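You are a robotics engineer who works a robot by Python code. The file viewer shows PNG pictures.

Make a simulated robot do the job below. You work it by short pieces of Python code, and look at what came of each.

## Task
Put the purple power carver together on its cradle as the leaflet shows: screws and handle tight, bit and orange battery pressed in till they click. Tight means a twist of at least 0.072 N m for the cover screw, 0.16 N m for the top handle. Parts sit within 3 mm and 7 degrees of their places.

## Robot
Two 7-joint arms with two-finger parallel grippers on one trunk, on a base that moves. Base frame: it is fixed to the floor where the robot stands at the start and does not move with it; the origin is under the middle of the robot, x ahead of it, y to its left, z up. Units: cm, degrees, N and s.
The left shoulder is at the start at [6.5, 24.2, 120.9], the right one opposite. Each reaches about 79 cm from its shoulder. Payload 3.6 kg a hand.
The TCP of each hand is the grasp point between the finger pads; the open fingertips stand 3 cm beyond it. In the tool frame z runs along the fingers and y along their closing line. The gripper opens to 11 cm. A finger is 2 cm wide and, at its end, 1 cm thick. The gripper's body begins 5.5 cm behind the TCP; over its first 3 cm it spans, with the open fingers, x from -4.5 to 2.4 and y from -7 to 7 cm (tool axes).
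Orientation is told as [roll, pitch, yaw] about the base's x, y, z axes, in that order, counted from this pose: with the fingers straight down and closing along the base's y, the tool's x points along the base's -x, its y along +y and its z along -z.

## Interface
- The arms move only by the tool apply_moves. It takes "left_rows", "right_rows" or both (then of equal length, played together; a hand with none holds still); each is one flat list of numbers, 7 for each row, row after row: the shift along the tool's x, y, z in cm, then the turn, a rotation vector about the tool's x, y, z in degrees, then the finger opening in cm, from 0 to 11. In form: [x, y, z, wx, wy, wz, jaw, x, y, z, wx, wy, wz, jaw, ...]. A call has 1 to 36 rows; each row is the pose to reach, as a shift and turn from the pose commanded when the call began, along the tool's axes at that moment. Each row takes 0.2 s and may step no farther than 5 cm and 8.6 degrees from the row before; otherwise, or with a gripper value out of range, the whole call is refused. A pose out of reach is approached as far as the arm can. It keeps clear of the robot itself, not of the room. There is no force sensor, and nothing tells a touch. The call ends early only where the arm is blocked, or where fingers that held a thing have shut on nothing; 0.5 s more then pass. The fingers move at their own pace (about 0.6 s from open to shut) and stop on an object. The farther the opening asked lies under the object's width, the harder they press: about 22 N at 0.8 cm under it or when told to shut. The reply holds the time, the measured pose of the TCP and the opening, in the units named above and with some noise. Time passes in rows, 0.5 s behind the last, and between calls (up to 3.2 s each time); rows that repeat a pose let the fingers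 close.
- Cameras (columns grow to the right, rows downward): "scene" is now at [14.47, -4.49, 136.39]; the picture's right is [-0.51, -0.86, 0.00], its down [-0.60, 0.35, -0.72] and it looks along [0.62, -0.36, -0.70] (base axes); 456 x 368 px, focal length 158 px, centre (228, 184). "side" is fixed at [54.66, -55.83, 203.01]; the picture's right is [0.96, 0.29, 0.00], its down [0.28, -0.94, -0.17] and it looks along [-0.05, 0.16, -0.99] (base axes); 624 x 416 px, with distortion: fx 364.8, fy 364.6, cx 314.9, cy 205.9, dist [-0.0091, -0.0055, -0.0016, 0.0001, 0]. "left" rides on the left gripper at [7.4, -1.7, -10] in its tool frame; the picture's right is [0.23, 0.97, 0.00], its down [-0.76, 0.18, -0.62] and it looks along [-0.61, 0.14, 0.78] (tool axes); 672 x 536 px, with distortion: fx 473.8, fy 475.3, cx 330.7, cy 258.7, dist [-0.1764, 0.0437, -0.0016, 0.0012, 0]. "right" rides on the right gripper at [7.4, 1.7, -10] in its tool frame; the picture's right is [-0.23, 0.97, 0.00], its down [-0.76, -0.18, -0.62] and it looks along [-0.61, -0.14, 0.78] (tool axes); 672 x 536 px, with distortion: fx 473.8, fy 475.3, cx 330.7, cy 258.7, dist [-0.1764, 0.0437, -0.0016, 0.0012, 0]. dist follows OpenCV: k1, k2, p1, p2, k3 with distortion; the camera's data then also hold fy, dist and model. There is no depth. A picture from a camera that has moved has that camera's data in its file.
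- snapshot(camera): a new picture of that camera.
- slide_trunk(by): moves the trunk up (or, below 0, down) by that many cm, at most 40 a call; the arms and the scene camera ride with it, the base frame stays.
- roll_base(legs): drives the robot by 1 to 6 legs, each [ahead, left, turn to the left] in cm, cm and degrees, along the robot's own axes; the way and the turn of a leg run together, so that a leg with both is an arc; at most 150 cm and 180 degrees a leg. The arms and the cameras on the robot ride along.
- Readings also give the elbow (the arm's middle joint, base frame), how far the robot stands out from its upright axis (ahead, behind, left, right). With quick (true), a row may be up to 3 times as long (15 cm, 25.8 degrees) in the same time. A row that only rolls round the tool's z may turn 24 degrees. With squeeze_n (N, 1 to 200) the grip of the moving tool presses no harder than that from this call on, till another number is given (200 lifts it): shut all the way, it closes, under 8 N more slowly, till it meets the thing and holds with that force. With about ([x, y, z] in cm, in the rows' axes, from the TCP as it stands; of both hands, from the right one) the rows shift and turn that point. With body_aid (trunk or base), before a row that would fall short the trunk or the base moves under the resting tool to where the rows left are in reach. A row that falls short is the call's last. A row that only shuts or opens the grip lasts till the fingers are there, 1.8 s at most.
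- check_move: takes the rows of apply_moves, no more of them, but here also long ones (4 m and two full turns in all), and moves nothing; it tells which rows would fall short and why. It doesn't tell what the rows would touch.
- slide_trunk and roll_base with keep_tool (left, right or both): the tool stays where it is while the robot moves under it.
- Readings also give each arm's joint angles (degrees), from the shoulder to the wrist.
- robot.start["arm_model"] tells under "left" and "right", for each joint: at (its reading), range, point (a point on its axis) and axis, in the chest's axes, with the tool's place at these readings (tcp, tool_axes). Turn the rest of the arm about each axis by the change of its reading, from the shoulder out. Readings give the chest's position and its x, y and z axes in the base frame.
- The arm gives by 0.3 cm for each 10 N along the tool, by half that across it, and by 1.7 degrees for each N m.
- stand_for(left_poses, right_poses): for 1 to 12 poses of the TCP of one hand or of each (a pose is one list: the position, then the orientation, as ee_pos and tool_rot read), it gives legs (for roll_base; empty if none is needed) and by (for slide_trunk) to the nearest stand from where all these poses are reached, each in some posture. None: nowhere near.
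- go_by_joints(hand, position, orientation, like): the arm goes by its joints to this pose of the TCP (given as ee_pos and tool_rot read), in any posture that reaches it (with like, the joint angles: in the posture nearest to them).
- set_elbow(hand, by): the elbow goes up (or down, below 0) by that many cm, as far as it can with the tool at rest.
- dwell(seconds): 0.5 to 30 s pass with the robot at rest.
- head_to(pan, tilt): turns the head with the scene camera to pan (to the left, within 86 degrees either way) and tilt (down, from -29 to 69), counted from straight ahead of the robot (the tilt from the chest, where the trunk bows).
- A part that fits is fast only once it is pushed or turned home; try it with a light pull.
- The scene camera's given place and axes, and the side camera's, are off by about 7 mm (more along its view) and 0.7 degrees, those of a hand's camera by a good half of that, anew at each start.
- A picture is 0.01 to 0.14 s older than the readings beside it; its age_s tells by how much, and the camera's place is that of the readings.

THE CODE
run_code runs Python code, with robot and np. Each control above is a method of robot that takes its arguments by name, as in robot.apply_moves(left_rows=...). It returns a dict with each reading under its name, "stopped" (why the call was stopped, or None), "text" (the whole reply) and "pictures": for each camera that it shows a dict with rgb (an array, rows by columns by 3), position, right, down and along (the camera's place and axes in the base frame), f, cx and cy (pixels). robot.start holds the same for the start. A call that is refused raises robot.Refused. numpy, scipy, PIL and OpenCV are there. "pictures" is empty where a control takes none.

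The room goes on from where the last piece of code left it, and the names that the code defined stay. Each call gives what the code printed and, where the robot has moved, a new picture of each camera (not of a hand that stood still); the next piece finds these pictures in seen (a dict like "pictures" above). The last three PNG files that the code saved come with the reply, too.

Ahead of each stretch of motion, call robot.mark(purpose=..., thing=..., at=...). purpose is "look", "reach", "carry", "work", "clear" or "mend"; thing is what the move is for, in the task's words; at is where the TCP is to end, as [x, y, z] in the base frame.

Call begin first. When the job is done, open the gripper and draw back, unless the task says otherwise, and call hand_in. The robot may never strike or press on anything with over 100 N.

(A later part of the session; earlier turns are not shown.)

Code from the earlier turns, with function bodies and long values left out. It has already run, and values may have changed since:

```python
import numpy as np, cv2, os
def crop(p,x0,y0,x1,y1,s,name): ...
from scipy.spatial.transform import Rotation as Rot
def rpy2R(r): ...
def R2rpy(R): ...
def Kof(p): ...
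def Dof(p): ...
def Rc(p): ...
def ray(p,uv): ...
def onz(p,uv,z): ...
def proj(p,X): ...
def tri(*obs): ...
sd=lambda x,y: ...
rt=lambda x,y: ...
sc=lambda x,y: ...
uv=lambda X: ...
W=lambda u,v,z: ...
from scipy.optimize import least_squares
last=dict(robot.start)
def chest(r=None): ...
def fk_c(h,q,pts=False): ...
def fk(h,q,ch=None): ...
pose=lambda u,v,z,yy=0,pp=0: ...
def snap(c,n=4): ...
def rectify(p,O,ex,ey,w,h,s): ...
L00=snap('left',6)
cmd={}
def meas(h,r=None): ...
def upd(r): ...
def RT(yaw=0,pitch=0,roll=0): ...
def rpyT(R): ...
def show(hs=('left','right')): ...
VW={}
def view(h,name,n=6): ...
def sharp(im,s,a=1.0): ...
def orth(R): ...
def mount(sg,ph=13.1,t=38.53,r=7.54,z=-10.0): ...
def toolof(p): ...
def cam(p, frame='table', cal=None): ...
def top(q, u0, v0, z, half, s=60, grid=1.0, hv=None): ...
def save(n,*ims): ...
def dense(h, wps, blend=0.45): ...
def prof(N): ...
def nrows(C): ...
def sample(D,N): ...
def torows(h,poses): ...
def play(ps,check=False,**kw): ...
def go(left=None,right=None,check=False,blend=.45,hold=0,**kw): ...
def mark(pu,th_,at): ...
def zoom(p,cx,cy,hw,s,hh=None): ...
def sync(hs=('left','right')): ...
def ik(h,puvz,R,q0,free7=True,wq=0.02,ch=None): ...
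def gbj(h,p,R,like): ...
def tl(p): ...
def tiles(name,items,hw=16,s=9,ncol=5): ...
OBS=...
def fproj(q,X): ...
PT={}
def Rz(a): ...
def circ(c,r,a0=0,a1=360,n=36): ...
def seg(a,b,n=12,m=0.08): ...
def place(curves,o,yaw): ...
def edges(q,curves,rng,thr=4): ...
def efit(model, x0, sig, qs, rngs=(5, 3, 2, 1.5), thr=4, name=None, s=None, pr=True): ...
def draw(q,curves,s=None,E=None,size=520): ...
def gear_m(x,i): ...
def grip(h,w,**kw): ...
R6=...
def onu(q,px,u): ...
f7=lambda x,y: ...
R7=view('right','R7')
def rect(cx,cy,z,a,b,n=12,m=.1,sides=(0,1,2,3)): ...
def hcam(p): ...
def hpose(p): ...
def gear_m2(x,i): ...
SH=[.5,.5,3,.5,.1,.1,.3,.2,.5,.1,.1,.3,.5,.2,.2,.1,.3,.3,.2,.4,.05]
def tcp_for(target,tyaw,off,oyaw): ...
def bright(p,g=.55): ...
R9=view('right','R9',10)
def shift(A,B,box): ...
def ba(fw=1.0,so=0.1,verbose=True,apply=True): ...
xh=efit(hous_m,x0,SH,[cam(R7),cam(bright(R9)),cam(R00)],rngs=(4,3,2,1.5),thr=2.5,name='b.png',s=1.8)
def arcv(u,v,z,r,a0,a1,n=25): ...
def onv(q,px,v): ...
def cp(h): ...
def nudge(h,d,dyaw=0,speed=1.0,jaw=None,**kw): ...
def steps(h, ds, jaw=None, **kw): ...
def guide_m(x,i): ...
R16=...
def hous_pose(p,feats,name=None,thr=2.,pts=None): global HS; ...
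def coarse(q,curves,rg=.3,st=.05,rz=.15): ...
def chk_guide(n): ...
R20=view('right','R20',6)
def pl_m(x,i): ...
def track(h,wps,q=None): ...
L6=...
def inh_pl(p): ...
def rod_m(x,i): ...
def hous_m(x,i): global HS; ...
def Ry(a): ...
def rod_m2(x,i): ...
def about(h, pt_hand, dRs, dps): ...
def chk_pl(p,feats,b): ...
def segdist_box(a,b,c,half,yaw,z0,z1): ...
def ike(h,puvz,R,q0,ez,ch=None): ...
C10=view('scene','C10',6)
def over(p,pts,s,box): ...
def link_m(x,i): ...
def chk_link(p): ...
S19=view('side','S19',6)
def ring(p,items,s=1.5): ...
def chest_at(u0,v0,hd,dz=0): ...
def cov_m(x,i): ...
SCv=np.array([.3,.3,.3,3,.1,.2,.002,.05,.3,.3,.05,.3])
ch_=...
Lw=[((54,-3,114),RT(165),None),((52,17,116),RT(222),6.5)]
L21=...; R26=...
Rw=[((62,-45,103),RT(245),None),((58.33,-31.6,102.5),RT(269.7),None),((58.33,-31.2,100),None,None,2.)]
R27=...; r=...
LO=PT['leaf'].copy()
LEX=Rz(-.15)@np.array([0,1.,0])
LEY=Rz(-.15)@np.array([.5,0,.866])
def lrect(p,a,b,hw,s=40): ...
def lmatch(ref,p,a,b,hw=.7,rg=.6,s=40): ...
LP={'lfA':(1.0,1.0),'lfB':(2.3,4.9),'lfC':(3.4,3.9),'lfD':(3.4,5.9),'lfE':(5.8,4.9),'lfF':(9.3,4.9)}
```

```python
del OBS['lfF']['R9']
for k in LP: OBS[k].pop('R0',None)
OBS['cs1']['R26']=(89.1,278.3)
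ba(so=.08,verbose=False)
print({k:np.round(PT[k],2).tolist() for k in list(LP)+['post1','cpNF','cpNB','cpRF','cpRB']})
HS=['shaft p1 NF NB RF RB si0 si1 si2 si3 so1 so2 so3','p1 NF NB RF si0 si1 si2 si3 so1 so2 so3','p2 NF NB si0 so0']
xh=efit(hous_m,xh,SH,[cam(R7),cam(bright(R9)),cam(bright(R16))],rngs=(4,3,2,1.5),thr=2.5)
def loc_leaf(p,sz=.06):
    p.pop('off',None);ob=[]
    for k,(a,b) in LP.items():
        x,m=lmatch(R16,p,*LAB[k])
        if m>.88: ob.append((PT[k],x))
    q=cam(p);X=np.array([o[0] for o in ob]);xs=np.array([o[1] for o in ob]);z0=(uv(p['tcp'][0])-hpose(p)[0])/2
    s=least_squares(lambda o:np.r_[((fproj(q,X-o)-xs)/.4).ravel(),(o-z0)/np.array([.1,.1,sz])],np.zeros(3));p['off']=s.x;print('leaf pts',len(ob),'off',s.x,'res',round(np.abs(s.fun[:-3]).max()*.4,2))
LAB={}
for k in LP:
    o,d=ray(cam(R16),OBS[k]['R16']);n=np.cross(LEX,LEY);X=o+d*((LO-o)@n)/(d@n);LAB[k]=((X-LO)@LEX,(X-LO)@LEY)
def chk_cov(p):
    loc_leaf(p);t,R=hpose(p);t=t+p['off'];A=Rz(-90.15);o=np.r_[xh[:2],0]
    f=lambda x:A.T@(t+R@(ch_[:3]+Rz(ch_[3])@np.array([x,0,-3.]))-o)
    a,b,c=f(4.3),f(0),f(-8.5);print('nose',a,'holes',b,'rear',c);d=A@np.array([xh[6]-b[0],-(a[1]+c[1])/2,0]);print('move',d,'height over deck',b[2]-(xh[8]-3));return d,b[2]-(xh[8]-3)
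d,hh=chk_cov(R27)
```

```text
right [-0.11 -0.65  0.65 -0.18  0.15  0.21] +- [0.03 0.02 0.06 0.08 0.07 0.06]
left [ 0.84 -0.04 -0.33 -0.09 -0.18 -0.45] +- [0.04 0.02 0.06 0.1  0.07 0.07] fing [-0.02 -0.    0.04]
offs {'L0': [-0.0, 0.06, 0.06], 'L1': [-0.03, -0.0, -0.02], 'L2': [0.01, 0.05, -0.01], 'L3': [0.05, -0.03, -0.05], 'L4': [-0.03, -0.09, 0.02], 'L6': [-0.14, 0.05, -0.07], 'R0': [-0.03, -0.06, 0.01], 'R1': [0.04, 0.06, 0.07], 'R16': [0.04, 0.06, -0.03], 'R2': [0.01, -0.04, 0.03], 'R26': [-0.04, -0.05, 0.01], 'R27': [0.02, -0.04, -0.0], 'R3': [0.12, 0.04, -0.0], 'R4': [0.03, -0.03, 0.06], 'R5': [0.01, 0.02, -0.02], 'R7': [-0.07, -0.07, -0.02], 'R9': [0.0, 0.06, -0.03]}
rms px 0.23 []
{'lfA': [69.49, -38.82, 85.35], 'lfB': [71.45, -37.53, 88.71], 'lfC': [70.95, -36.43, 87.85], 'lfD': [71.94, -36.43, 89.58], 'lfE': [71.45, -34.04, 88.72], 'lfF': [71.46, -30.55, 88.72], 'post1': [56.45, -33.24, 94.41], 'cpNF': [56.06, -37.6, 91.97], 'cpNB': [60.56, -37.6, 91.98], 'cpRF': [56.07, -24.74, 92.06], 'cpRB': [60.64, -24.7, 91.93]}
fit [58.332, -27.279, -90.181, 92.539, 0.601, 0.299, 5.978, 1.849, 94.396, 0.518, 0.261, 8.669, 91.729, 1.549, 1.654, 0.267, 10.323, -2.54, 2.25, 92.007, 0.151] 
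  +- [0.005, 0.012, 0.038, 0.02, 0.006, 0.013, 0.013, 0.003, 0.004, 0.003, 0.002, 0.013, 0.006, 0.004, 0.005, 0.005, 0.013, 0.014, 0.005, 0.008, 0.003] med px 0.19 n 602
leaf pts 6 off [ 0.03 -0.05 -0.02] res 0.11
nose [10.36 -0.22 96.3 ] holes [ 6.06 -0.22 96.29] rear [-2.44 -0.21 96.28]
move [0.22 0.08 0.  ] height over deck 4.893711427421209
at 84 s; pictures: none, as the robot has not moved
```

```python
r=steps('right',[(.2,.02,-.6),(.2,.02,-1.6),(.2,.02,-2.5),(.2,.02,-2.95)])
R28=view('right','R28',8);tl(R28);d,hh=chk_cov(R28)
```

```text
t 85.3 stopped None
right uvz [ 58.45 -31.44  97.17] rpyT [  0.1  -0.1 -90.5] w 5.77 err [-0.08 -0.26  0.12] [-0.1 -0.1 -0.2] 
   q [85.2, 23.9, -80.3, 118.2, 124.1, -123.6, -133.2] elb [ 57.35 -59.75 111.89]
tool [ 58.49 -31.3   97.23] [  0.12  -0.06 -90.47] vs cmd [-0.04 -0.12  0.18] [-0.06 -0.12 -0.17] w 5.77
leaf pts 4 off [ 0.02 -0.03 -0.04] res 0.12
nose [10.45  0.15 93.35] holes [ 6.15  0.16 93.34] rear [-2.35  0.18 93.33]
move [-0.17  0.17  0.  ] height over deck 1.9464086896805526
at 85 s; pictures: scene, right, side
```

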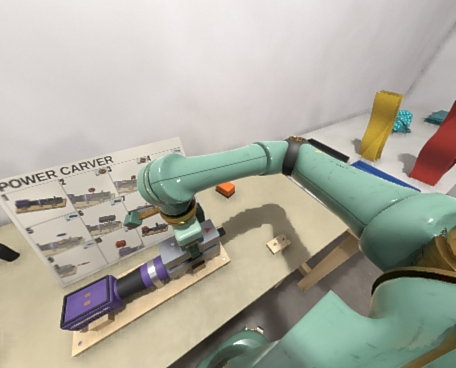

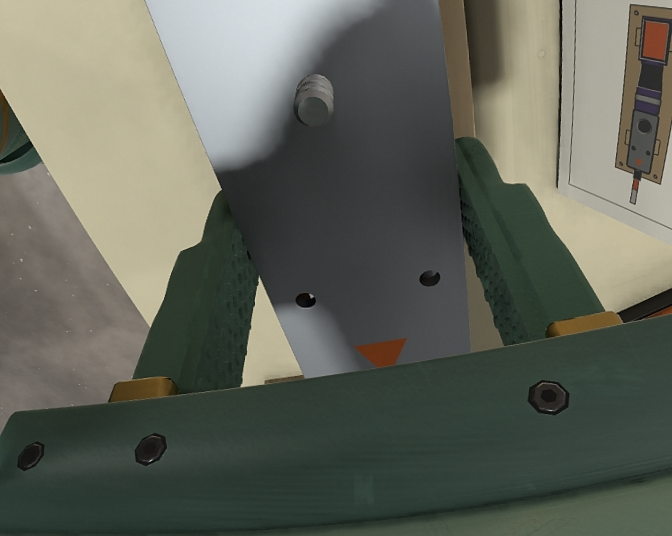

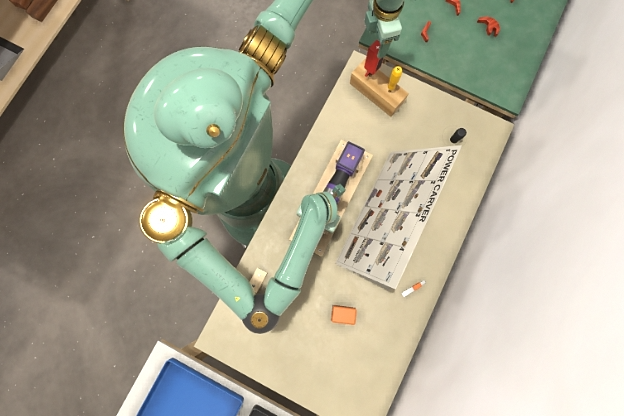

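```python
r=steps('right',[(-.14,.11,-.15),(-.14,.11,-.55),(-.14,.11,-.9)])
R29=view('right','R29',8);tl(R29);d,hh=chk_cov(R29)
CS=['holes sidesn'];x=efit(cov_m,ch_,SCv,[hcam(R29)],rngs=(8,4,2,1.5))
save('a.png',zoom(bright(R29,.5),305,300,16,12),zoom(bright(R29,.5),429,278,16,12))
```

```text
t 86.2 stopped None
right uvz [ 58.41 -31.08  96.21] rpyT [  0.    0.  -90.4] w 5.77 err [ 0.02 -0.01  0.06] [ 0.   0.  -0.1] 
   q [83.8, 23.6, -80.6, 118.1, 122.3, -123.3, -133.4] elb [ 57.17 -59.76 111.08]
tool [ 58.41 -31.16  96.24] [  0.02  -0.04 -90.4 ] vs cmd [ 0.02 -0.09  0.09] [-0.04 -0.02 -0.1 ] w 5.77
leaf pts 3 off [-0.02 -0.02  0.01] res 0.21
nose [10.31  0.04 92.4 ] holes [ 6.01  0.05 92.4 ] rear [-2.49  0.05 92.39]
move [-0.05  0.03  0.  ] height over deck 1.0049692355881916
fit [2.085, -0.011, -0.815, -0.024, 2.853, 5.0, 1.85, 0.303, 6.0, 1.2, 0.45, 9.2] 
  +- [0.022, 0.004, 0.024, 0.048, 0.007, 0.2, 0.002, 0.003, 0.3, 0.3, 0.05, 0.3] med px 0.21 n 123
at 86 s; pictures: scene, right, side, a.png
```

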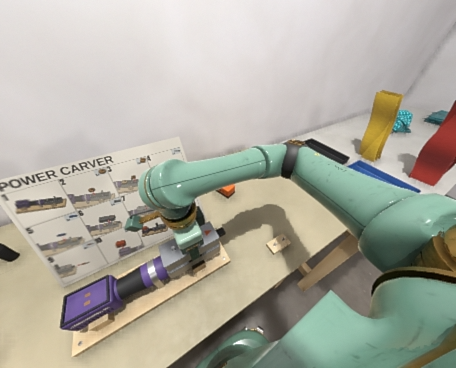

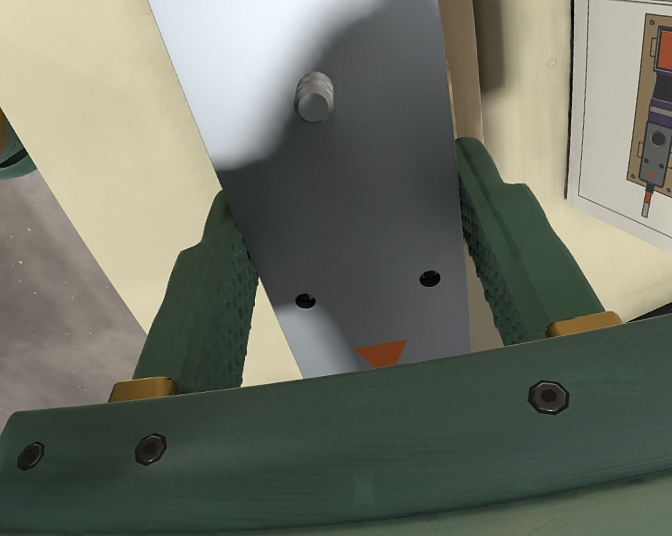

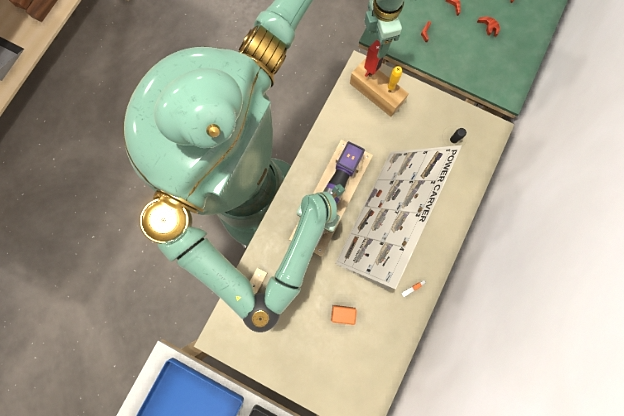

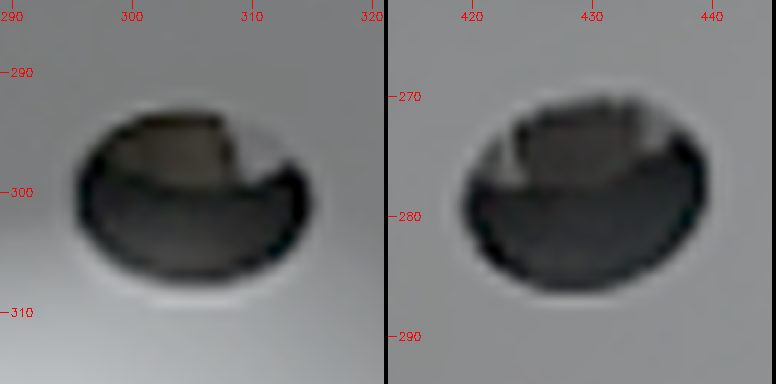

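```python
def cov_m2(x,i):
    global CS
    CS=['holes sidesn stud'];y=np.r_[0,0,0,0,2.896,5,1.85,.3,6,x[6],x[7],9.2]
    Rr=Rot.from_euler('xyz',[x[5],x[4],x[3]],degrees=True).as_matrix()
    return [c@Rr.T+x[:3] for c in cov_m(y,0)]
c0=efit(cov_m2,np.r_[ch_[:4],0,0,1.2,.28],[.2,.2,.2,1,.05,.05,.3,.05],[hcam(R27)],rngs=(5,3,2,1.5))
for pp in(R28,R29): c1=efit(cov_m2,c0,[.2,.2,.2,1,3,.3,.002,.002],[hcam(pp)],rngs=(5,3,2,1.5))
C29=view('scene','C29',12);L22=view('left','L22',10);S29=view('side','S29',8)
save('a.png',zoom(bright(C29,.6),195,248,40,9,30),zoom(bright(L22,.6),600,370,40,7))
save('b.png',zoom(S19,310,235,25,12),zoom(S29,310,235,25,12))
```

```text
fit [2.1, -0.012, -0.859, 0.353, -0.015, 0.04, 1.195, 0.299] 
  +- [0.009, 0.004, 0.009, 0.042, 0.047, 0.046, 0.021, 0.003] med px 0.16 n 149
fit [2.118, -0.016, -0.873, 0.304, -0.29, 0.388, 1.195, 0.299] 
  +- [0.007, 0.003, 0.008, 0.042, 0.086, 0.098, 0.002, 0.002] med px 0.15 n 147
fit [2.091, -0.014, -0.822, 0.204, -1.422, 0.181, 1.195, 0.299] 
  +- [0.007, 0.003, 0.008, 0.042, 0.09, 0.101, 0.002, 0.002] med px 0.16 n 153
at 86 s; pictures: a.png, b.png
```

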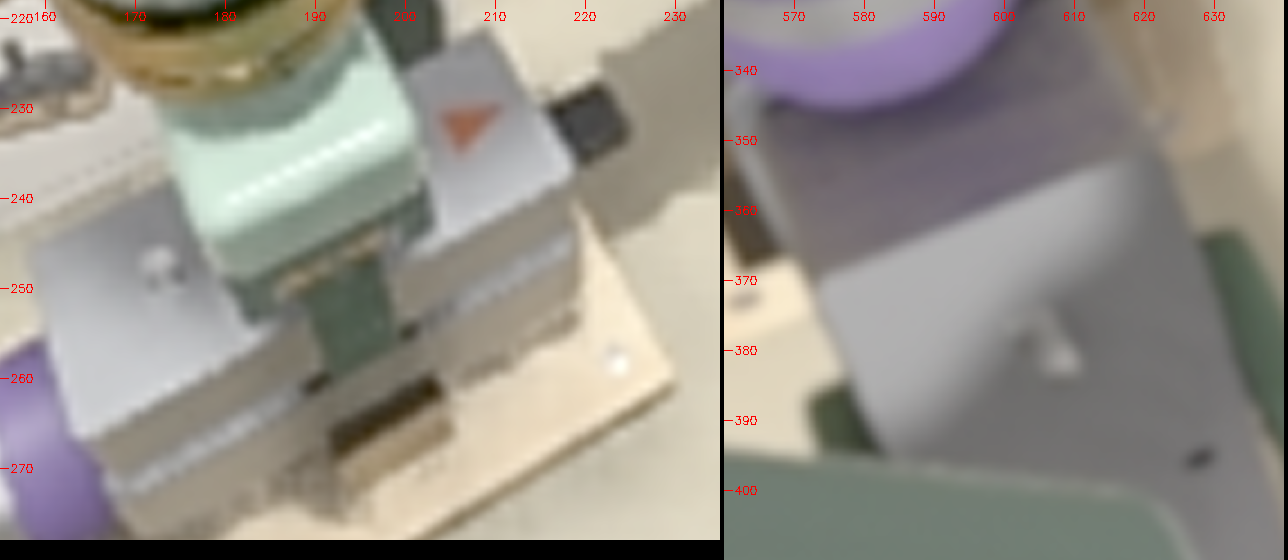

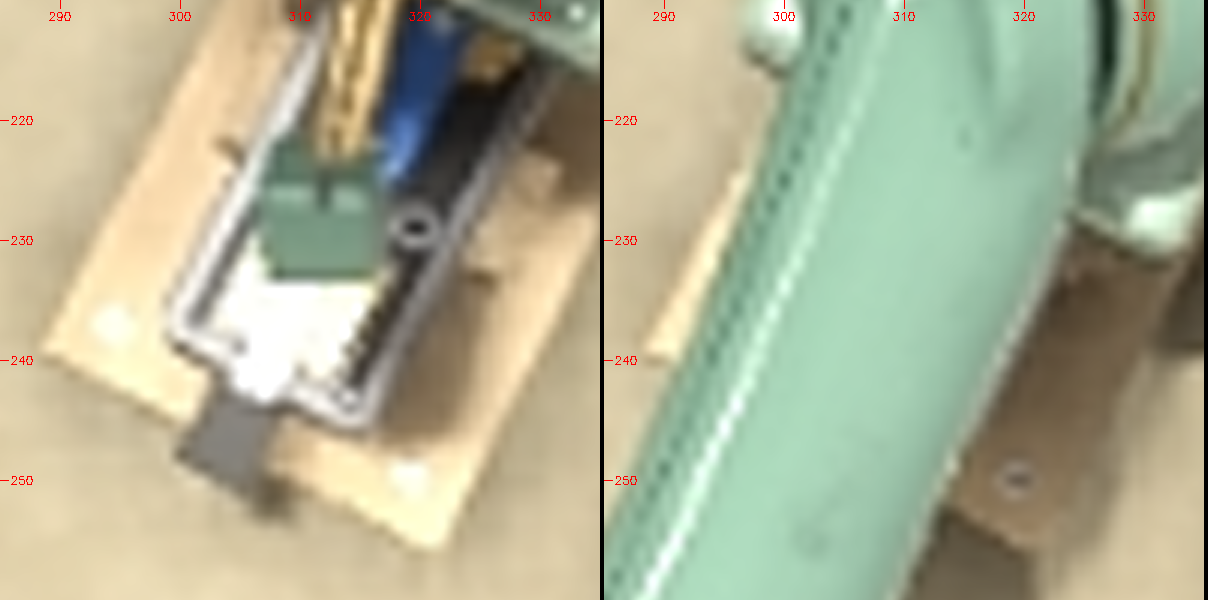

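```python
def HP(x,y,z): return Rz(-90.15)@np.array([x,y,0.])+[xh[0],xh[1],z]
cv=[np.array([HP(x,y,z) for x,y,z in[(13.78,1,93),(13.78,-1,93),(13.78,-1,91.8),(11.48,1,93),(11.48,-1,93)]]),np.array([PT['cs1'],PT['cr1']])]
save('a.png',draw(cam(bright(C10,.6)),cv,s=13),draw(cam(bright(C29,.6)),cv,s=13))
```

```text
at 86 s; pictures: a.png
```

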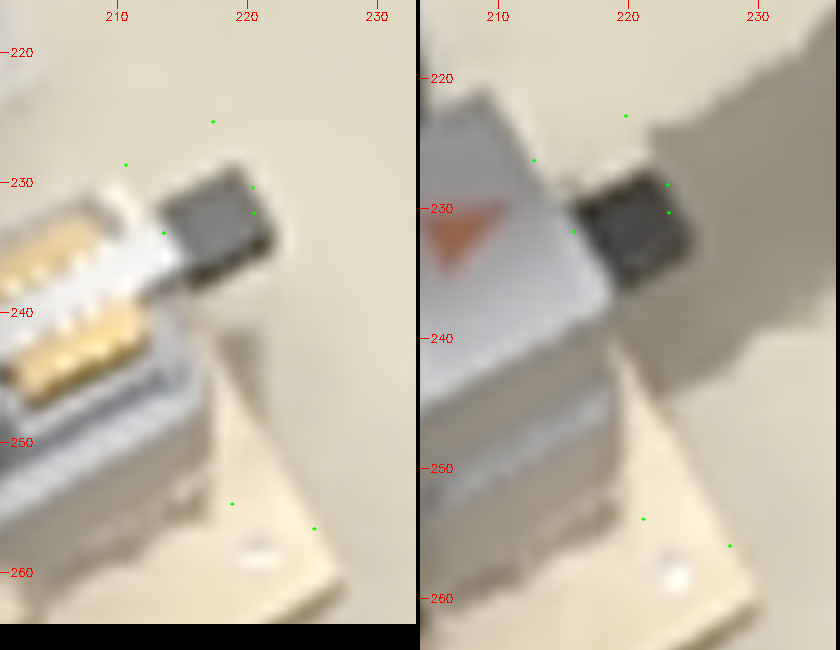

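```python
r=play({'right':about('right',(0,0,-4),[Ry(a) for a in(.7,1.3,1.3,1.3)],[(-.03,0,-.15),(-.04,0,-.45),(-.04,0,-.7),(-.04,0,-.95)])})
R30=view('right','R30',8);tl(R30)
c1=efit(cov_m2,c1,[.2,.2,.2,1,3,.3,.002,.002],[hcam(R30)],rngs=(5,3,2,1.5))
d,hh=chk_cov(R30);t,R=hpose(R30);Rr=Rot.from_euler('xyz',c1[[5,4,3]],degrees=True).as_matrix()
print([t+R30['off']+R@(c1[:3]+Rr@[x,0,0]) for x in(5,0,-9)])
C30=view('scene','C30',12);L23=view('left','L23',10)
save('a.png',zoom(bright(C30,.6),195,248,40,9,30),zoom(bright(L23,.6),600,370,40,7))
save('b.png',zoom(bright(R30,.5),305,300,16,12),zoom(bright(R30,.5),429,278,16,12))
```

```text
t 87.3 stopped None
right uvz [ 58.32 -31.29  95.59] rpyT [  0.1   1.3 -90.5] w 5.77 err [-0.03 -0.13  0.39] [-0.  -0.1 -0.2] 
   q [81.6, 24.5, -79.6, 118.6, 120.0, -122.3, -134.8] elb [ 56.42 -60.27 110.13]
tool [ 58.28 -31.16  95.59] [  0.01   1.35 -90.46] vs cmd [-0.07  0.    0.39] [ 0.05 -0.01 -0.16] w 5.77
fit [2.102, -0.014, -0.832, 0.224, -1.539, 0.208, 1.196, 0.3] 
  +- [0.006, 0.003, 0.008, 0.043, 0.083, 0.095, 0.002, 0.002] med px 0.15 n 153
leaf pts 2 off [ 0.07 -0.1   0.03] res 0.13
nose [10.29 -0.01 91.61] holes [ 5.99 -0.   91.72] rear [-2.51  0.01 91.92]
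move [0.   0.01 0.  ] height over deck 0.3202720412604947
[array([ 58.29, -38.34,  94.75]), array([ 58.31, -33.34,  94.74]), array([ 58.35, -24.34,  94.71])]
at 87 s; pictures: scene, right, side, a.png, b.png
```

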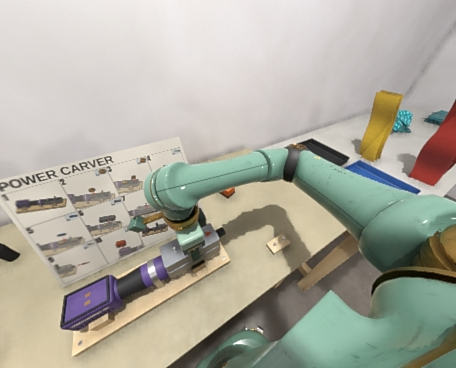

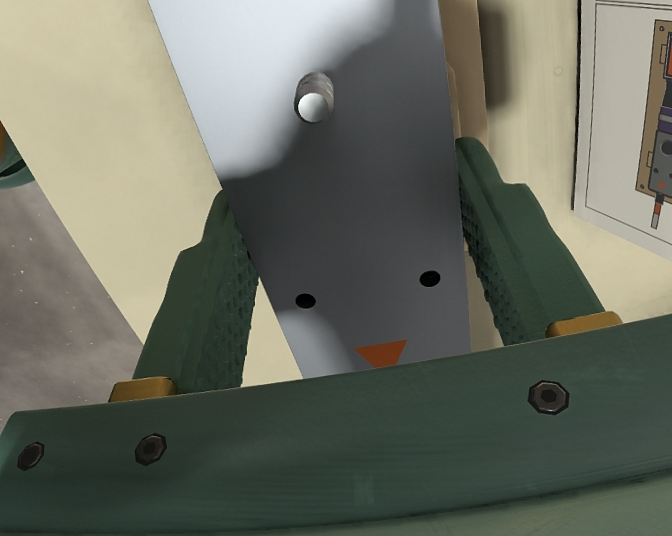

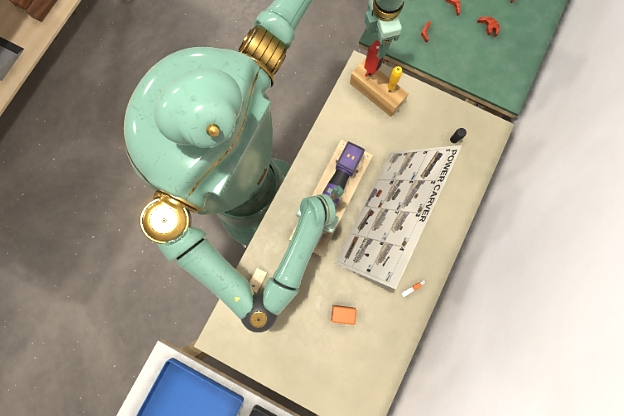

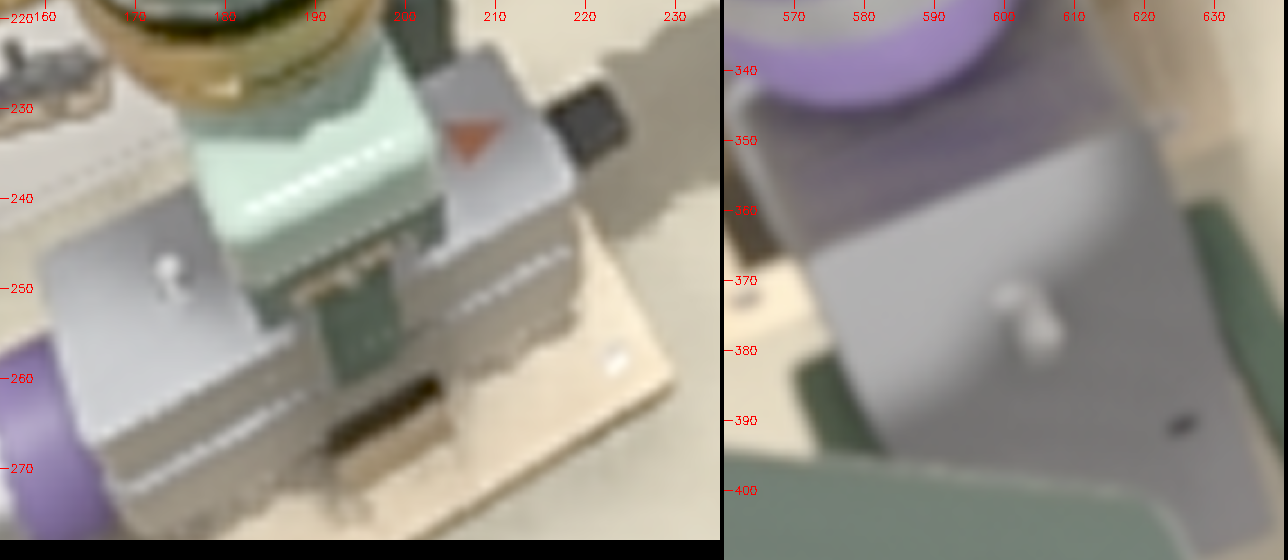

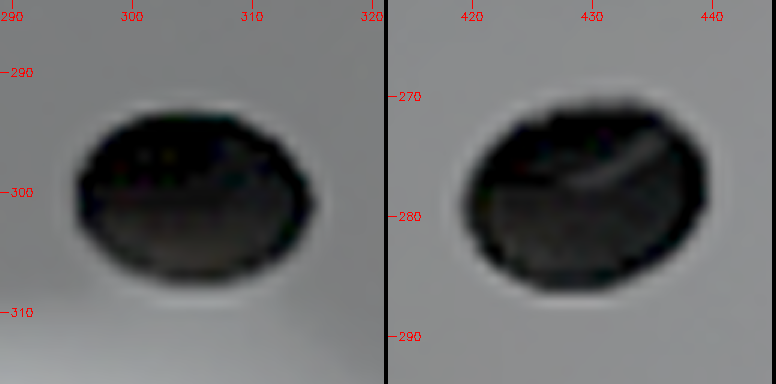

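```python
mark('clear','cover',(58,-32,101))
r=steps('right',[(0,0,.3,0,7.2),(0,0,.6),(0,0,2.2),(-.2,-.4,5.3)])
R31=view('right','R31',8)
mark('reach','screw',(49.3,-54.05,88.7))
Rw=[((55,-42,102),RT(245),2.6),((49.4,-53.8,97),RT(205),2.6),((49.32,-54.04,92),RT(200),2.6,2.5)]
r=go(right=Rw,check=True)
if 'every row' in r['text']:
    r=go(right=Rw);R32=view('right','R32',8);tl(R32)
save('a.png',R31['rgb'])
```

```text
t 88.6 stopped None
right uvz [ 57.99 -31.49 100.68] rpyT [  0.1   1.4 -90.5] w 7.19 err [-0.16  0.07  0.18] [ 0.1 -0.1 -0.2] 
   q [89.5, 25.0, -77.9, 120.3, 130.1, -124.2, -131.3] elb [ 57.34 -60.51 114.35]
12 rows: right hand would fall short: row 7, 8, 9, 10, 11, 12 (row 7: joint 4 at its end (1 is at the shoulder); short by 1.0 cm and 3.0 degrees; the last pose is in reach with the trunk moved by 5.0 cm; with body_aid the robot looks for a place from which the rows are in reach)
at 89 s; pictures: scene, right, side, a.png
```

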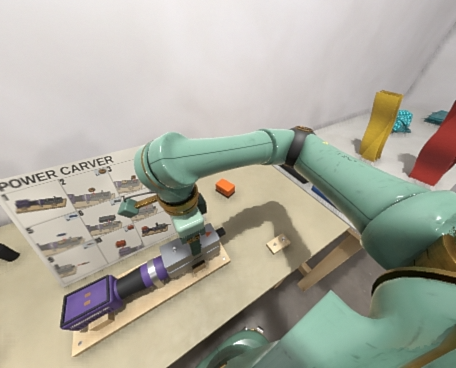

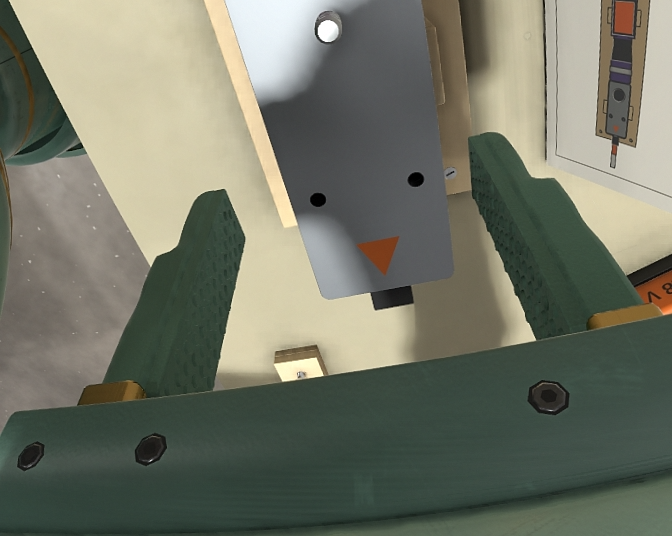

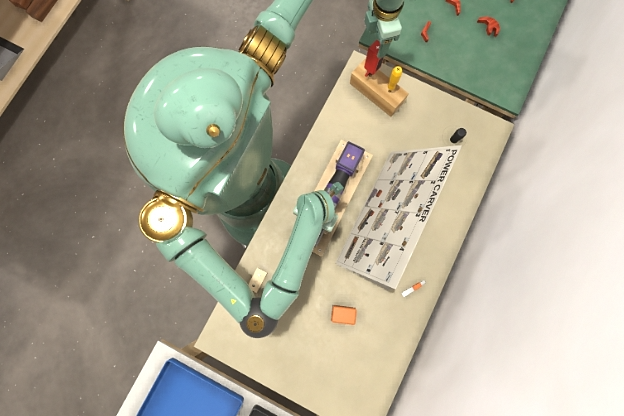

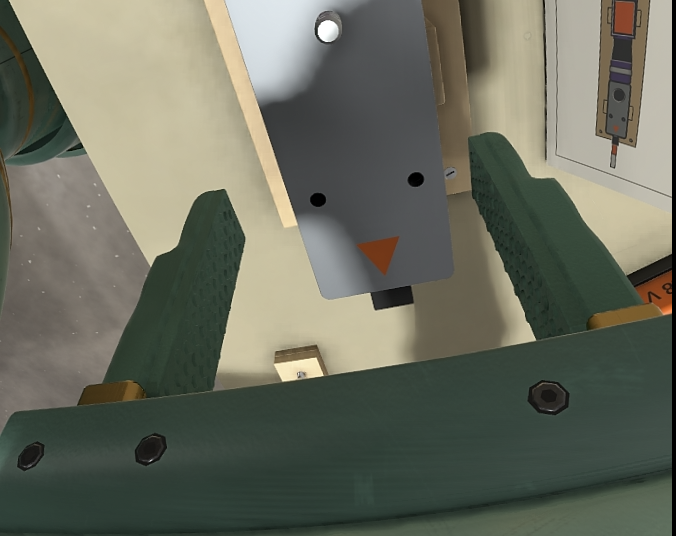

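```python
ch=chest_at(*uv(np.array([15.11,-29.44,0]))[:2],.9,7);ok=True
for h,p,y,q0 in[('right',(49.3,-54,88.7),200,[80,70,-95,135,100,-95,-100]),('right',(50.5,-52,95),205,[80,70,-95,135,100,-95,-100]),('right',(56.5,-33.3,99),270,[90,25,-85,120,120,-110,-130]),('left',(51.6,20.6,102),256,[120,80,-105,120,-125,115,60]),('left',(51.6,20.6,111),256,[120,80,-105,120,-125,115,60]),('left',(60.2,-33.3,112),256,[120,0,-95,90,-100,105,130])]:
    q,e,el=ik(h,p,RT(y),q0,ch=ch);print(h,np.round(q),round(e,2));ok&=e<.1
print('red top',onz(cam(L21),(280.3,68),106.65),tri((cam(L21),(280.3,68)),(cam(L00),(449.3,231.6))))
save('a.png',top(cam(L21),51.6,20.6,106.65,3.5,70))
if ok:
    r=upd(robot.slide_trunk(by=7));sync();show()
    Rw=[((55,-43,104),RT(245),2.6),((50.3,-53,96),RT(207),2.6),((49.32,-54.04,92),RT(200),2.6,2.5)]
    Lw=[((51.6,20.6,112.5),RT(256),6.5)]
    r=go(right=Rw,left=Lw,check=True)
    if 'every row' in r['text']:
        r=go(right=Rw,left=Lw);R32=view('right','R32',8);L24=view('left','L24',8);tl(R32);tl(L24)
```

```text
right [  69.   70. -103.  133.   80.  -84. -104.] 0.0
right [  77.   69.  -98.  139.   95.  -95. -103.] 0.0
right [  83.   28.  -91.  119.  112. -108. -143.] 0.0
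left [ 112.   98. -114.  121. -128.  103.   67.] 0.0
left [ 120.   97. -103.  121. -131.  126.   55.] 0.0
left [ 113.   -1.  -99.   89. -101.   97.  133.] 0.0
red top [ 51.67  20.56 106.65] (array([ 51.64,  20.58, 106.64]), array([0.04, 0.04]))
t 90.0 stopped None
left uvz [ 51.8   17.24 122.83] rpyT [  -0.2   -0.2 -137.9] w 6.53 err [-0.12  0.03 -0.04] [-0.04  0.07 -0.21] 
   q [116.0, 86.2, -78.7, 116.7, -145.9, 162.7, 3.4] elb [ 29.13  28.84 127.66]
right uvz [ 58.15 -31.65 107.44] rpyT [  0.    1.3 -90.5] w 7.19 err [-0.04  0.03  0.03] [ 0.08 -0.1   0.01] 
   q [92.9, 25.8, -85.4, 115.9, 127.0, -113.6, -141.4] elb [ 55.54 -60.69 124.61]
12 rows: every row is in reach
t 92.9 stopped None
left uvz [ 51.39  20.71 112.34] rpyT [  -0.1   -0.1 -104. ] w 6.53 err [-0.21  0.11 -0.16] [-0.07  0.12 -0.  ] 
   q [103.8, 96.3, -86.2, 120.2, -129.1, 126.2, 55.1] elb [ 24.35  29.22 125.41]
right uvz [ 49.39 -54.    92.13] rpyT [   0.1    0.3 -159.7] w 2.6 err [0.07 0.04 0.13] [ 0.01 -0.32  0.3 ] 
   q [69.4, 72.3, -96.5, 137.0, 87.2, -89.6, -104.1] elb [ 37.52 -78.77 119.92]
tool [ 49.31 -54.11  92.17] [   0.16    0.23 -159.72] vs cmd [-0.01 -0.07  0.17] [-0.07 -0.27  0.28] w 2.6
tool [ 51.51  20.67 112.39] [  -0.11   -0.14 -103.79] vs cmd [-0.09  0.07 -0.11] [-0.11  0.14  0.21] w 6.53
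at 93 s; pictures: scene, right, left, side, a.png
```

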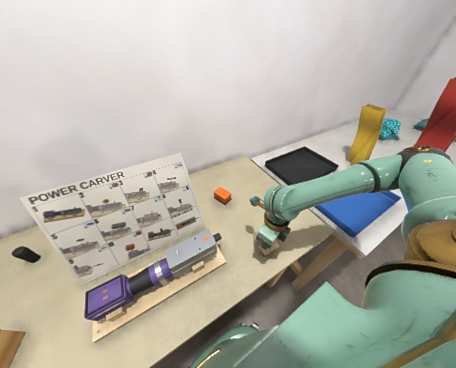

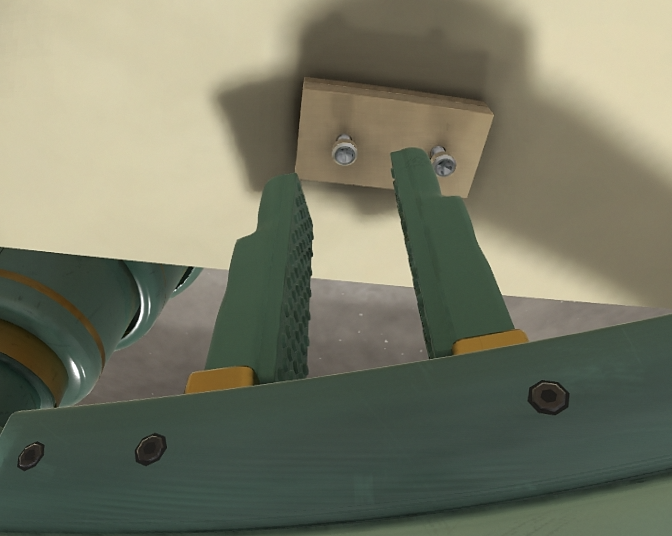

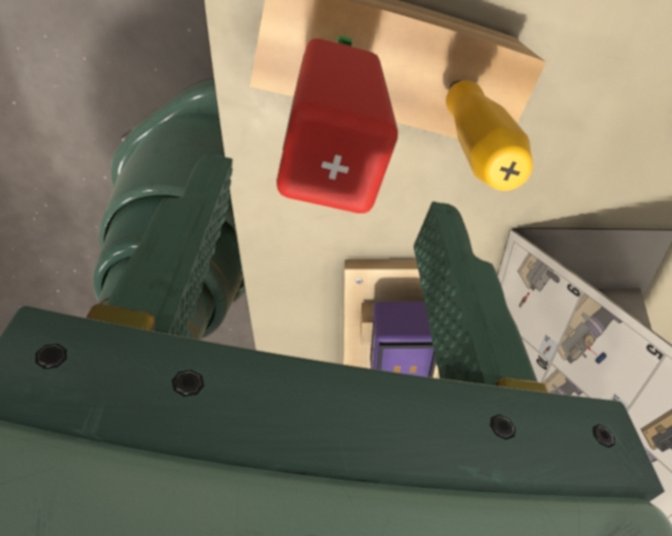

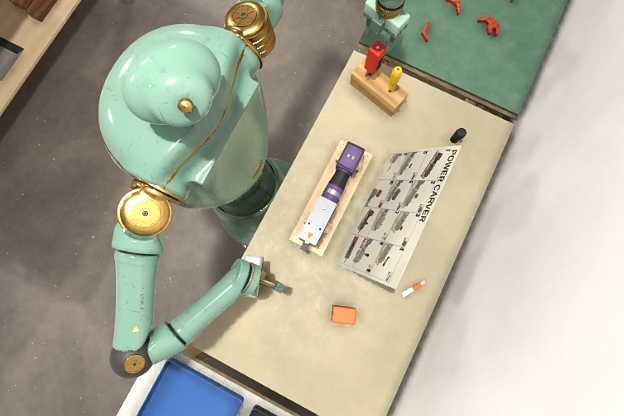

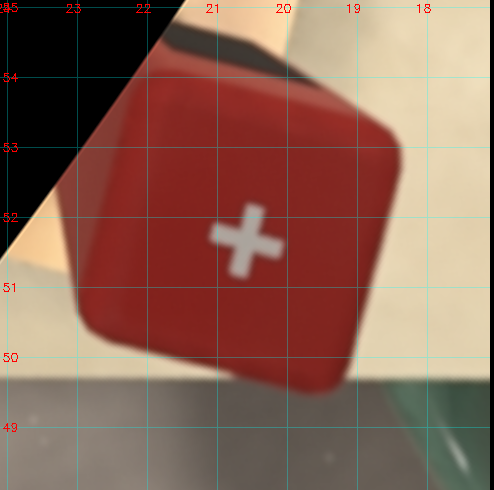

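```python
save('a.png',zoom(bright(L24,.7),345,45,35,9),zoom(bright(L00,.7),420,160,22,14))
save('b.png',zoom(bright(R32,.7),395,155,70,9,30),zoom(bright(R6,.7),572,248,30,9))
q=cam(L24);ax=np.array([51.62,20.6,0]);e=Rz(76)[:,0];n=Rz(76)[:,1]
def onp(q,px,O,n):
    o,d=ray(q,px);return o+d*((O-o)@n)/(d@n)
for px in[(345.5,37),(345,44)]:
    for z in(92.5,93.5,94.5): X=onz(q,px,z);print(px,z,(X-ax)@e,(X-ax)@n)
for px in[(410,156),(417,162)]:
    X=onp(cam(L00),px,ax,n);print('red stub',(X-ax)@e,X[2])
print('body bottom',onp(cam(L00),(420,167),ax-1.95*e,e),'pad',onp(cam(L00),(439,163),ax+1.95*n,n),onp(cam(L00),(450,193),ax+1.95*n,n))
```

```text
(345.5, 37) 92.5 1.6606135002746798 -0.32013674778445866
(345.5, 37) 93.5 1.8783951773639458 -0.24730614114474359
(345.5, 37) 94.5 2.0961768544532084 -0.17447553450502923
(345, 44) 92.5 1.239381421961822 -0.3970779307548589
(345, 44) 93.5 1.47110601461301 -0.32170054652477403
(345, 44) 94.5 1.7028306072641999 -0.2463231622946961
red stub -2.9324886970882575 95.13081299710342
red stub -1.9108635153483222 95.28766070488214
body bottom [50.96 18.76 96.79] pad [49.49 20.11 97.34] [ 49.47  20.03 103.51]
at 93 s; pictures: a.png, b.png
```

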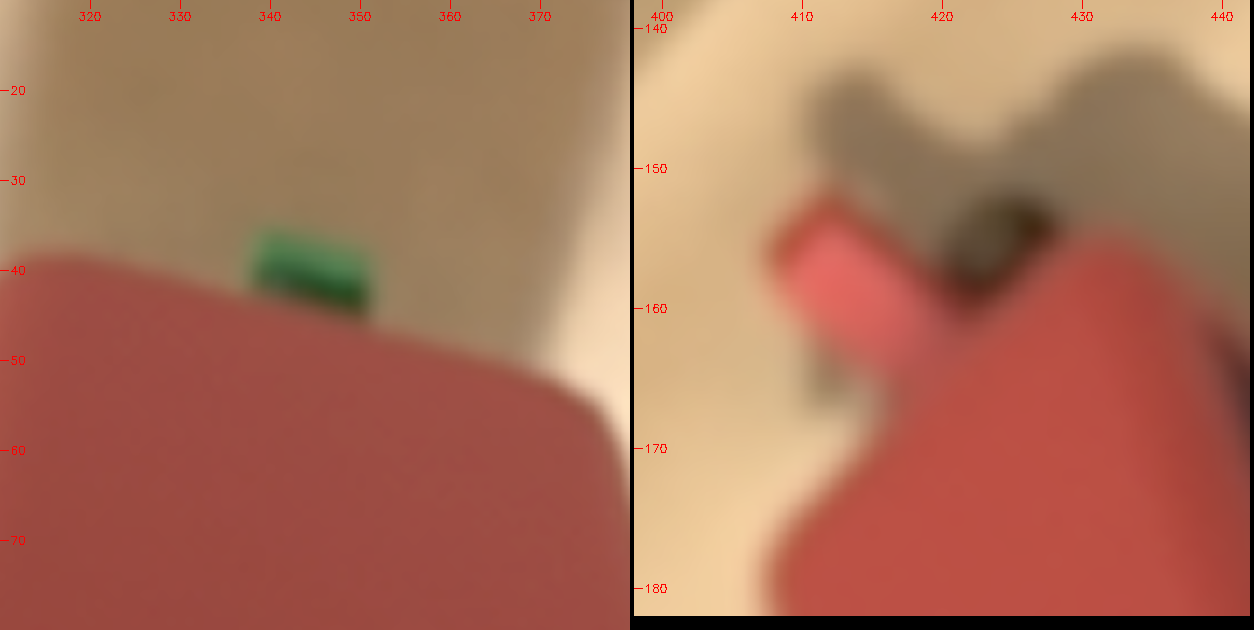

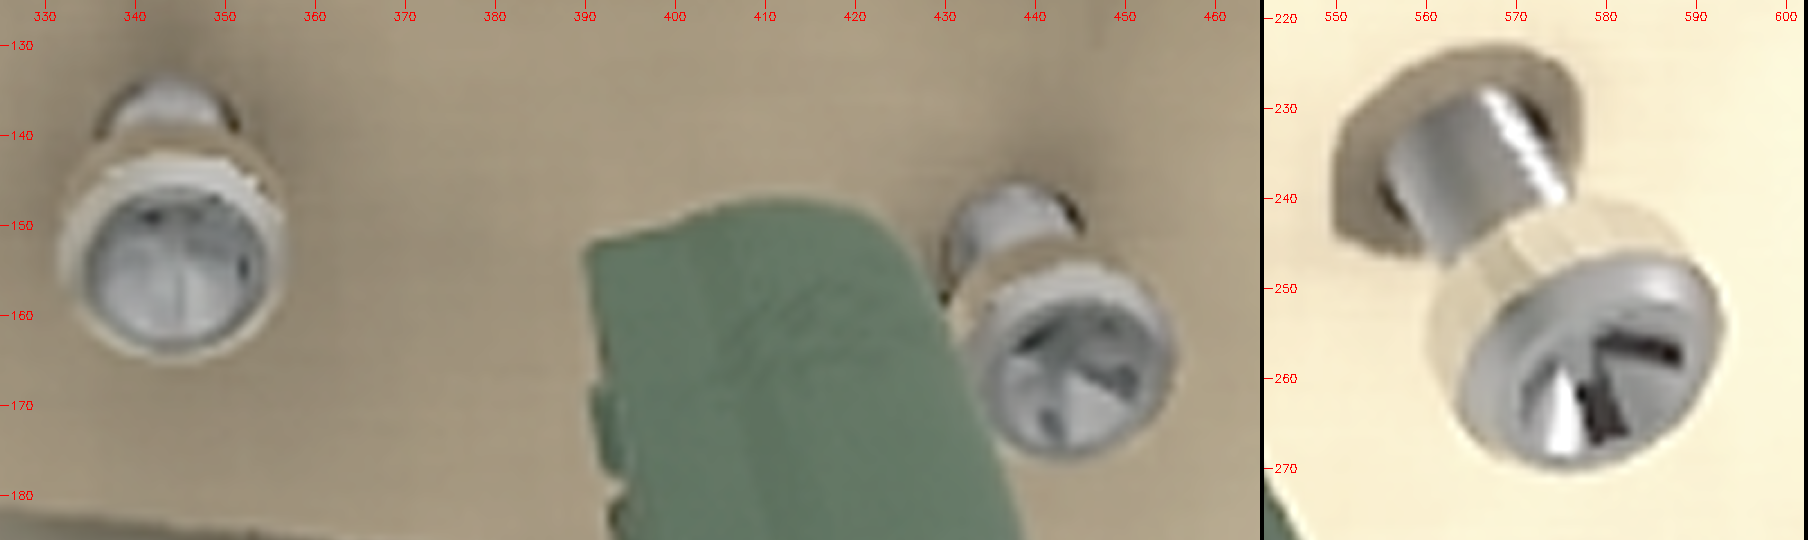

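```python
q=cam(R32);s1=onz(q,(344.3,155.2),86.5);s2=onz(q,(443.6,167.3),86.5);print(s1,s2,tri((q,(443.6,167.3)),(cam(R6),(579,260.5))),PT['scr1'])
print('blk',onz(q,(303.5,81.5),85.26),PT['blk1'])
print('red',onz(cam(L24),(335.5,167.5),106.65))
Rw=[((49.33,-54.02,88.65),None,2.2,1.5)]
Lw=[((51.72,20.55,102.1),RT(256),None,2.6)]
r=go(right=Rw,left=Lw);R33=view('right','R33',8);L25=view('left','L25',8);tl(R33);tl(L25)
save('a.png',zoom(bright(R33,.7),347,200,60,6))
```

```text
[ 49.18 -54.06  86.5 ] [ 49.17 -57.65  86.5 ] (array([ 49.19, -57.63,  86.54]), array([0., 0.])) [ 49.33 -54.02  86.47]
blk [ 51.2  -52.39  85.26] [ 51.1  -52.33  85.23]
red [ 51.74  20.58 106.65]
t 94.5 stopped None
left uvz [ 51.61  20.43 102.15] rpyT [  -0.2   -0.1 -104. ] w 6.53 err [-0.11 -0.12  0.05] [-0.05  0.22 -0.  ] 
   q [94.9, 96.5, -98.1, 120.6, -124.8, 99.6, 69.0] elb [ 24.41  29.12 125.05]
right uvz [ 49.35 -53.99  88.82] rpyT [   0.1    0.2 -159.7] w 2.22 err [0.02 0.03 0.17] [-0.02 -0.22  0.3 ] 
   q [65.0, 69.9, -97.8, 133.0, 80.8, -85.3, -105.4] elb [ 38.05 -78.4  118.41]
tool [ 49.41 -54.09  88.76] [   0.13    0.35 -159.63] vs cmd [ 0.08 -0.07  0.11] [ 0.   -0.37  0.37] w 2.22
tool [ 51.59  20.57 102.16] [  -0.13   -0.14 -103.95] vs cmd [-0.13  0.02  0.06] [-0.1   0.16  0.05] w 6.53
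at 95 s; pictures: scene, right, left, side, a.png
```

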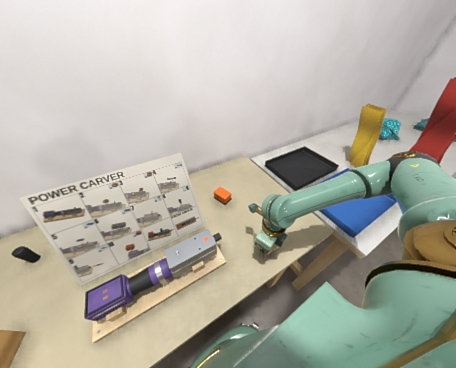

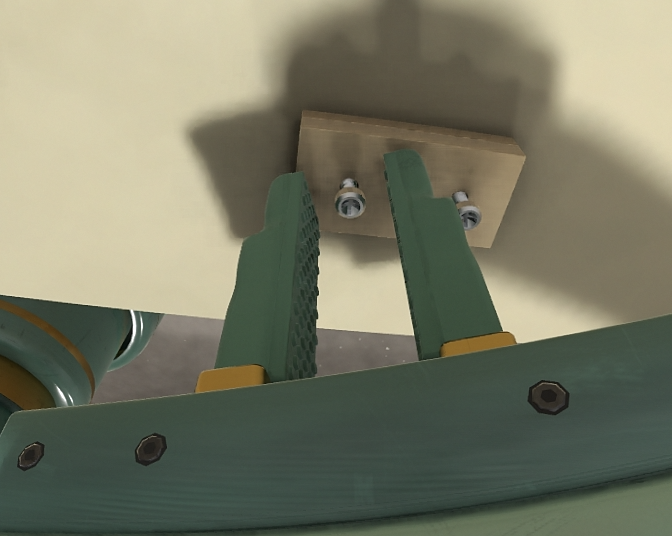

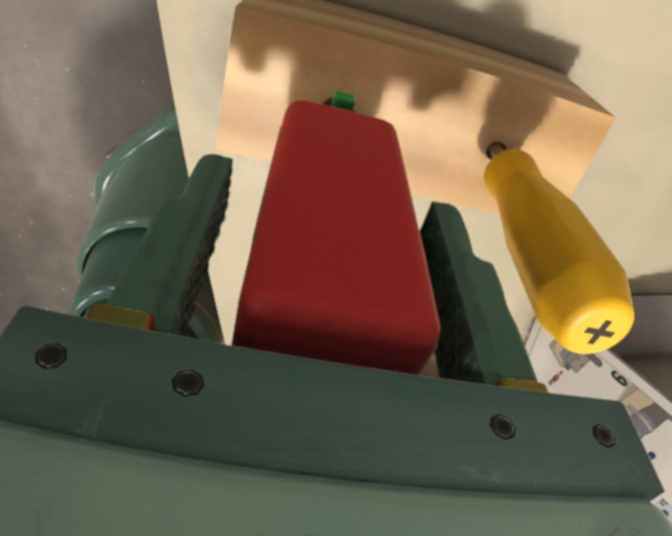

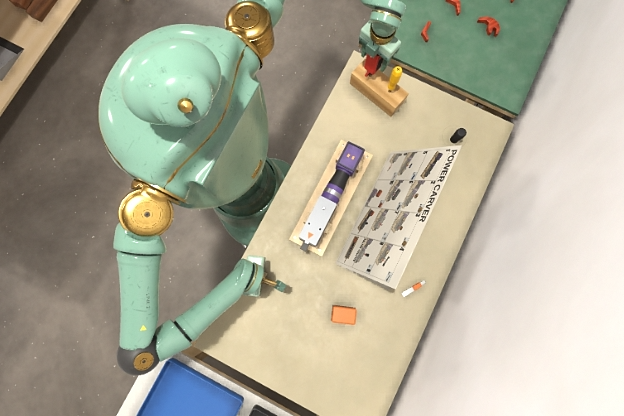

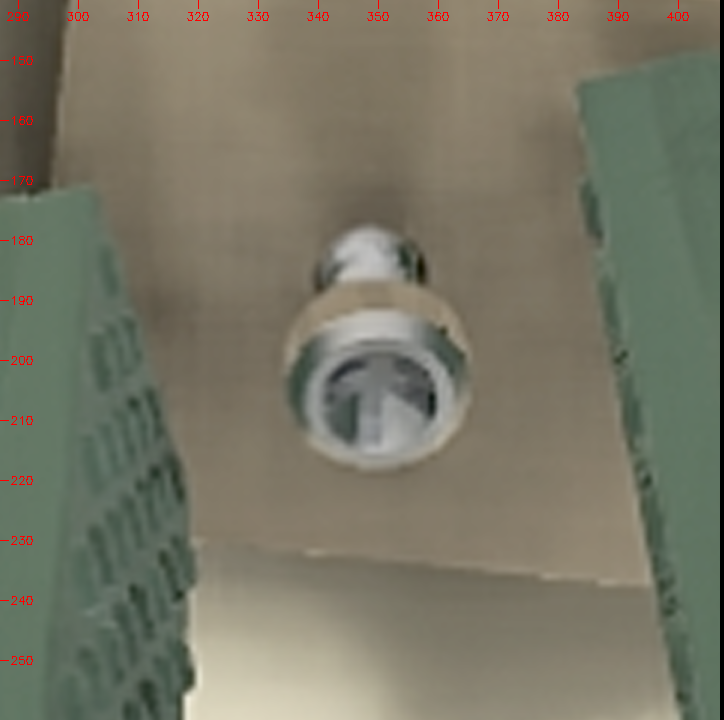

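```python
print('screw in hand',onz(hcam(R33),(350,207),-2.3))
q=hcam(L25);print('body corners',[onu(q,px,-1.95) for px in[(290,103),(394,124),(238,320),(440,335)]])
r=play({'right':[(cmd['right'][0],cmd['right'][1],0.)],'left':[(cmd['left'][0],cmd['left'][1],2.5)]})
L26=view('left','L26',8);R34=view('right','R34',8);tl(L26)
DRV=(cp('left').copy(),cmd['left'][1].copy(),hpose(L26)[0],uv(L26['tcp'][0]))
if .7<last['right_width']<1.1 and last['left_width']>3.5:
    mark('carry','screw',(60.16,-33.3,98.5))
    r=go(right=[(cp('right')+[0,0,4],None,None,1.5)],left=[(cp('left')+[0,0,9],None,None,2.2)])
    L27=view('left','L27',10);R35=view('right','R35',8)
    save('a.png',zoom(bright(R34,.7),347,190,40,8),zoom(bright(R35,.7),347,190,40,8))
    save('b.png',zoom(bright(L26,.7),340,80,50,6),zoom(bright(L27,.7),340,80,50,6))
```

```text
screw in hand [ 0.14 -0.04 -2.3 ]
body corners [array([-1.95, -1.89, -6.08]), array([-1.95,  2.02, -6.37]), array([-1.95, -2.  ,  4.56]), array([-1.95,  1.89,  4.08])]
t 95.7 stopped None
right uvz [ 49.4  -54.01  88.93] rpyT [   0.1    0.3 -159.7] w 0.78 err [0.07 0.01 0.28] [ 0.01 -0.32  0.3 ] 
   q [64.9, 70.0, -97.7, 132.9, 80.7, -85.1, -105.6] elb [ 37.75 -78.51 118.47]
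left uvz [ 51.66  20.62 102.23] rpyT [  -0.1   -0.1 -104. ] w 4.18 err [-0.06  0.07  0.13] [-0.07  0.12 -0.  ] 
   q [94.9, 96.6, -98.0, 120.6, -124.8, 99.7, 68.9] elb [ 24.14  29.24 125.09]
tool [ 51.62  20.57 102.32] [  -0.16   -0.04 -103.95] vs cmd [-0.1   0.02  0.22] [0.   0.16 0.05] w 4.18
t 97.3 stopped None
left uvz [ 51.57  20.64 111.07] rpyT [  -0.2   -0.1 -104.1] w 4.18 err [-0.15  0.09 -0.03] [-0.05  0.22 -0.1 ] 
   q [98.3, 96.5, -83.5, 120.5, -127.4, 122.0, 57.5] elb [ 24.17  29.07 125.88]
right uvz [ 49.38 -54.01  92.69] rpyT [   0.1    0.2 -159.7] w 0.78 err [0.05 0.01 0.04] [-0.02 -0.22  0.3 ] 
   q [69.6, 72.6, -95.4, 137.5, 88.7, -90.7, -103.8] elb [ 37.42 -79.03 119.79]
at 97 s; pictures: scene, right, left, side, a.png, b.png
```

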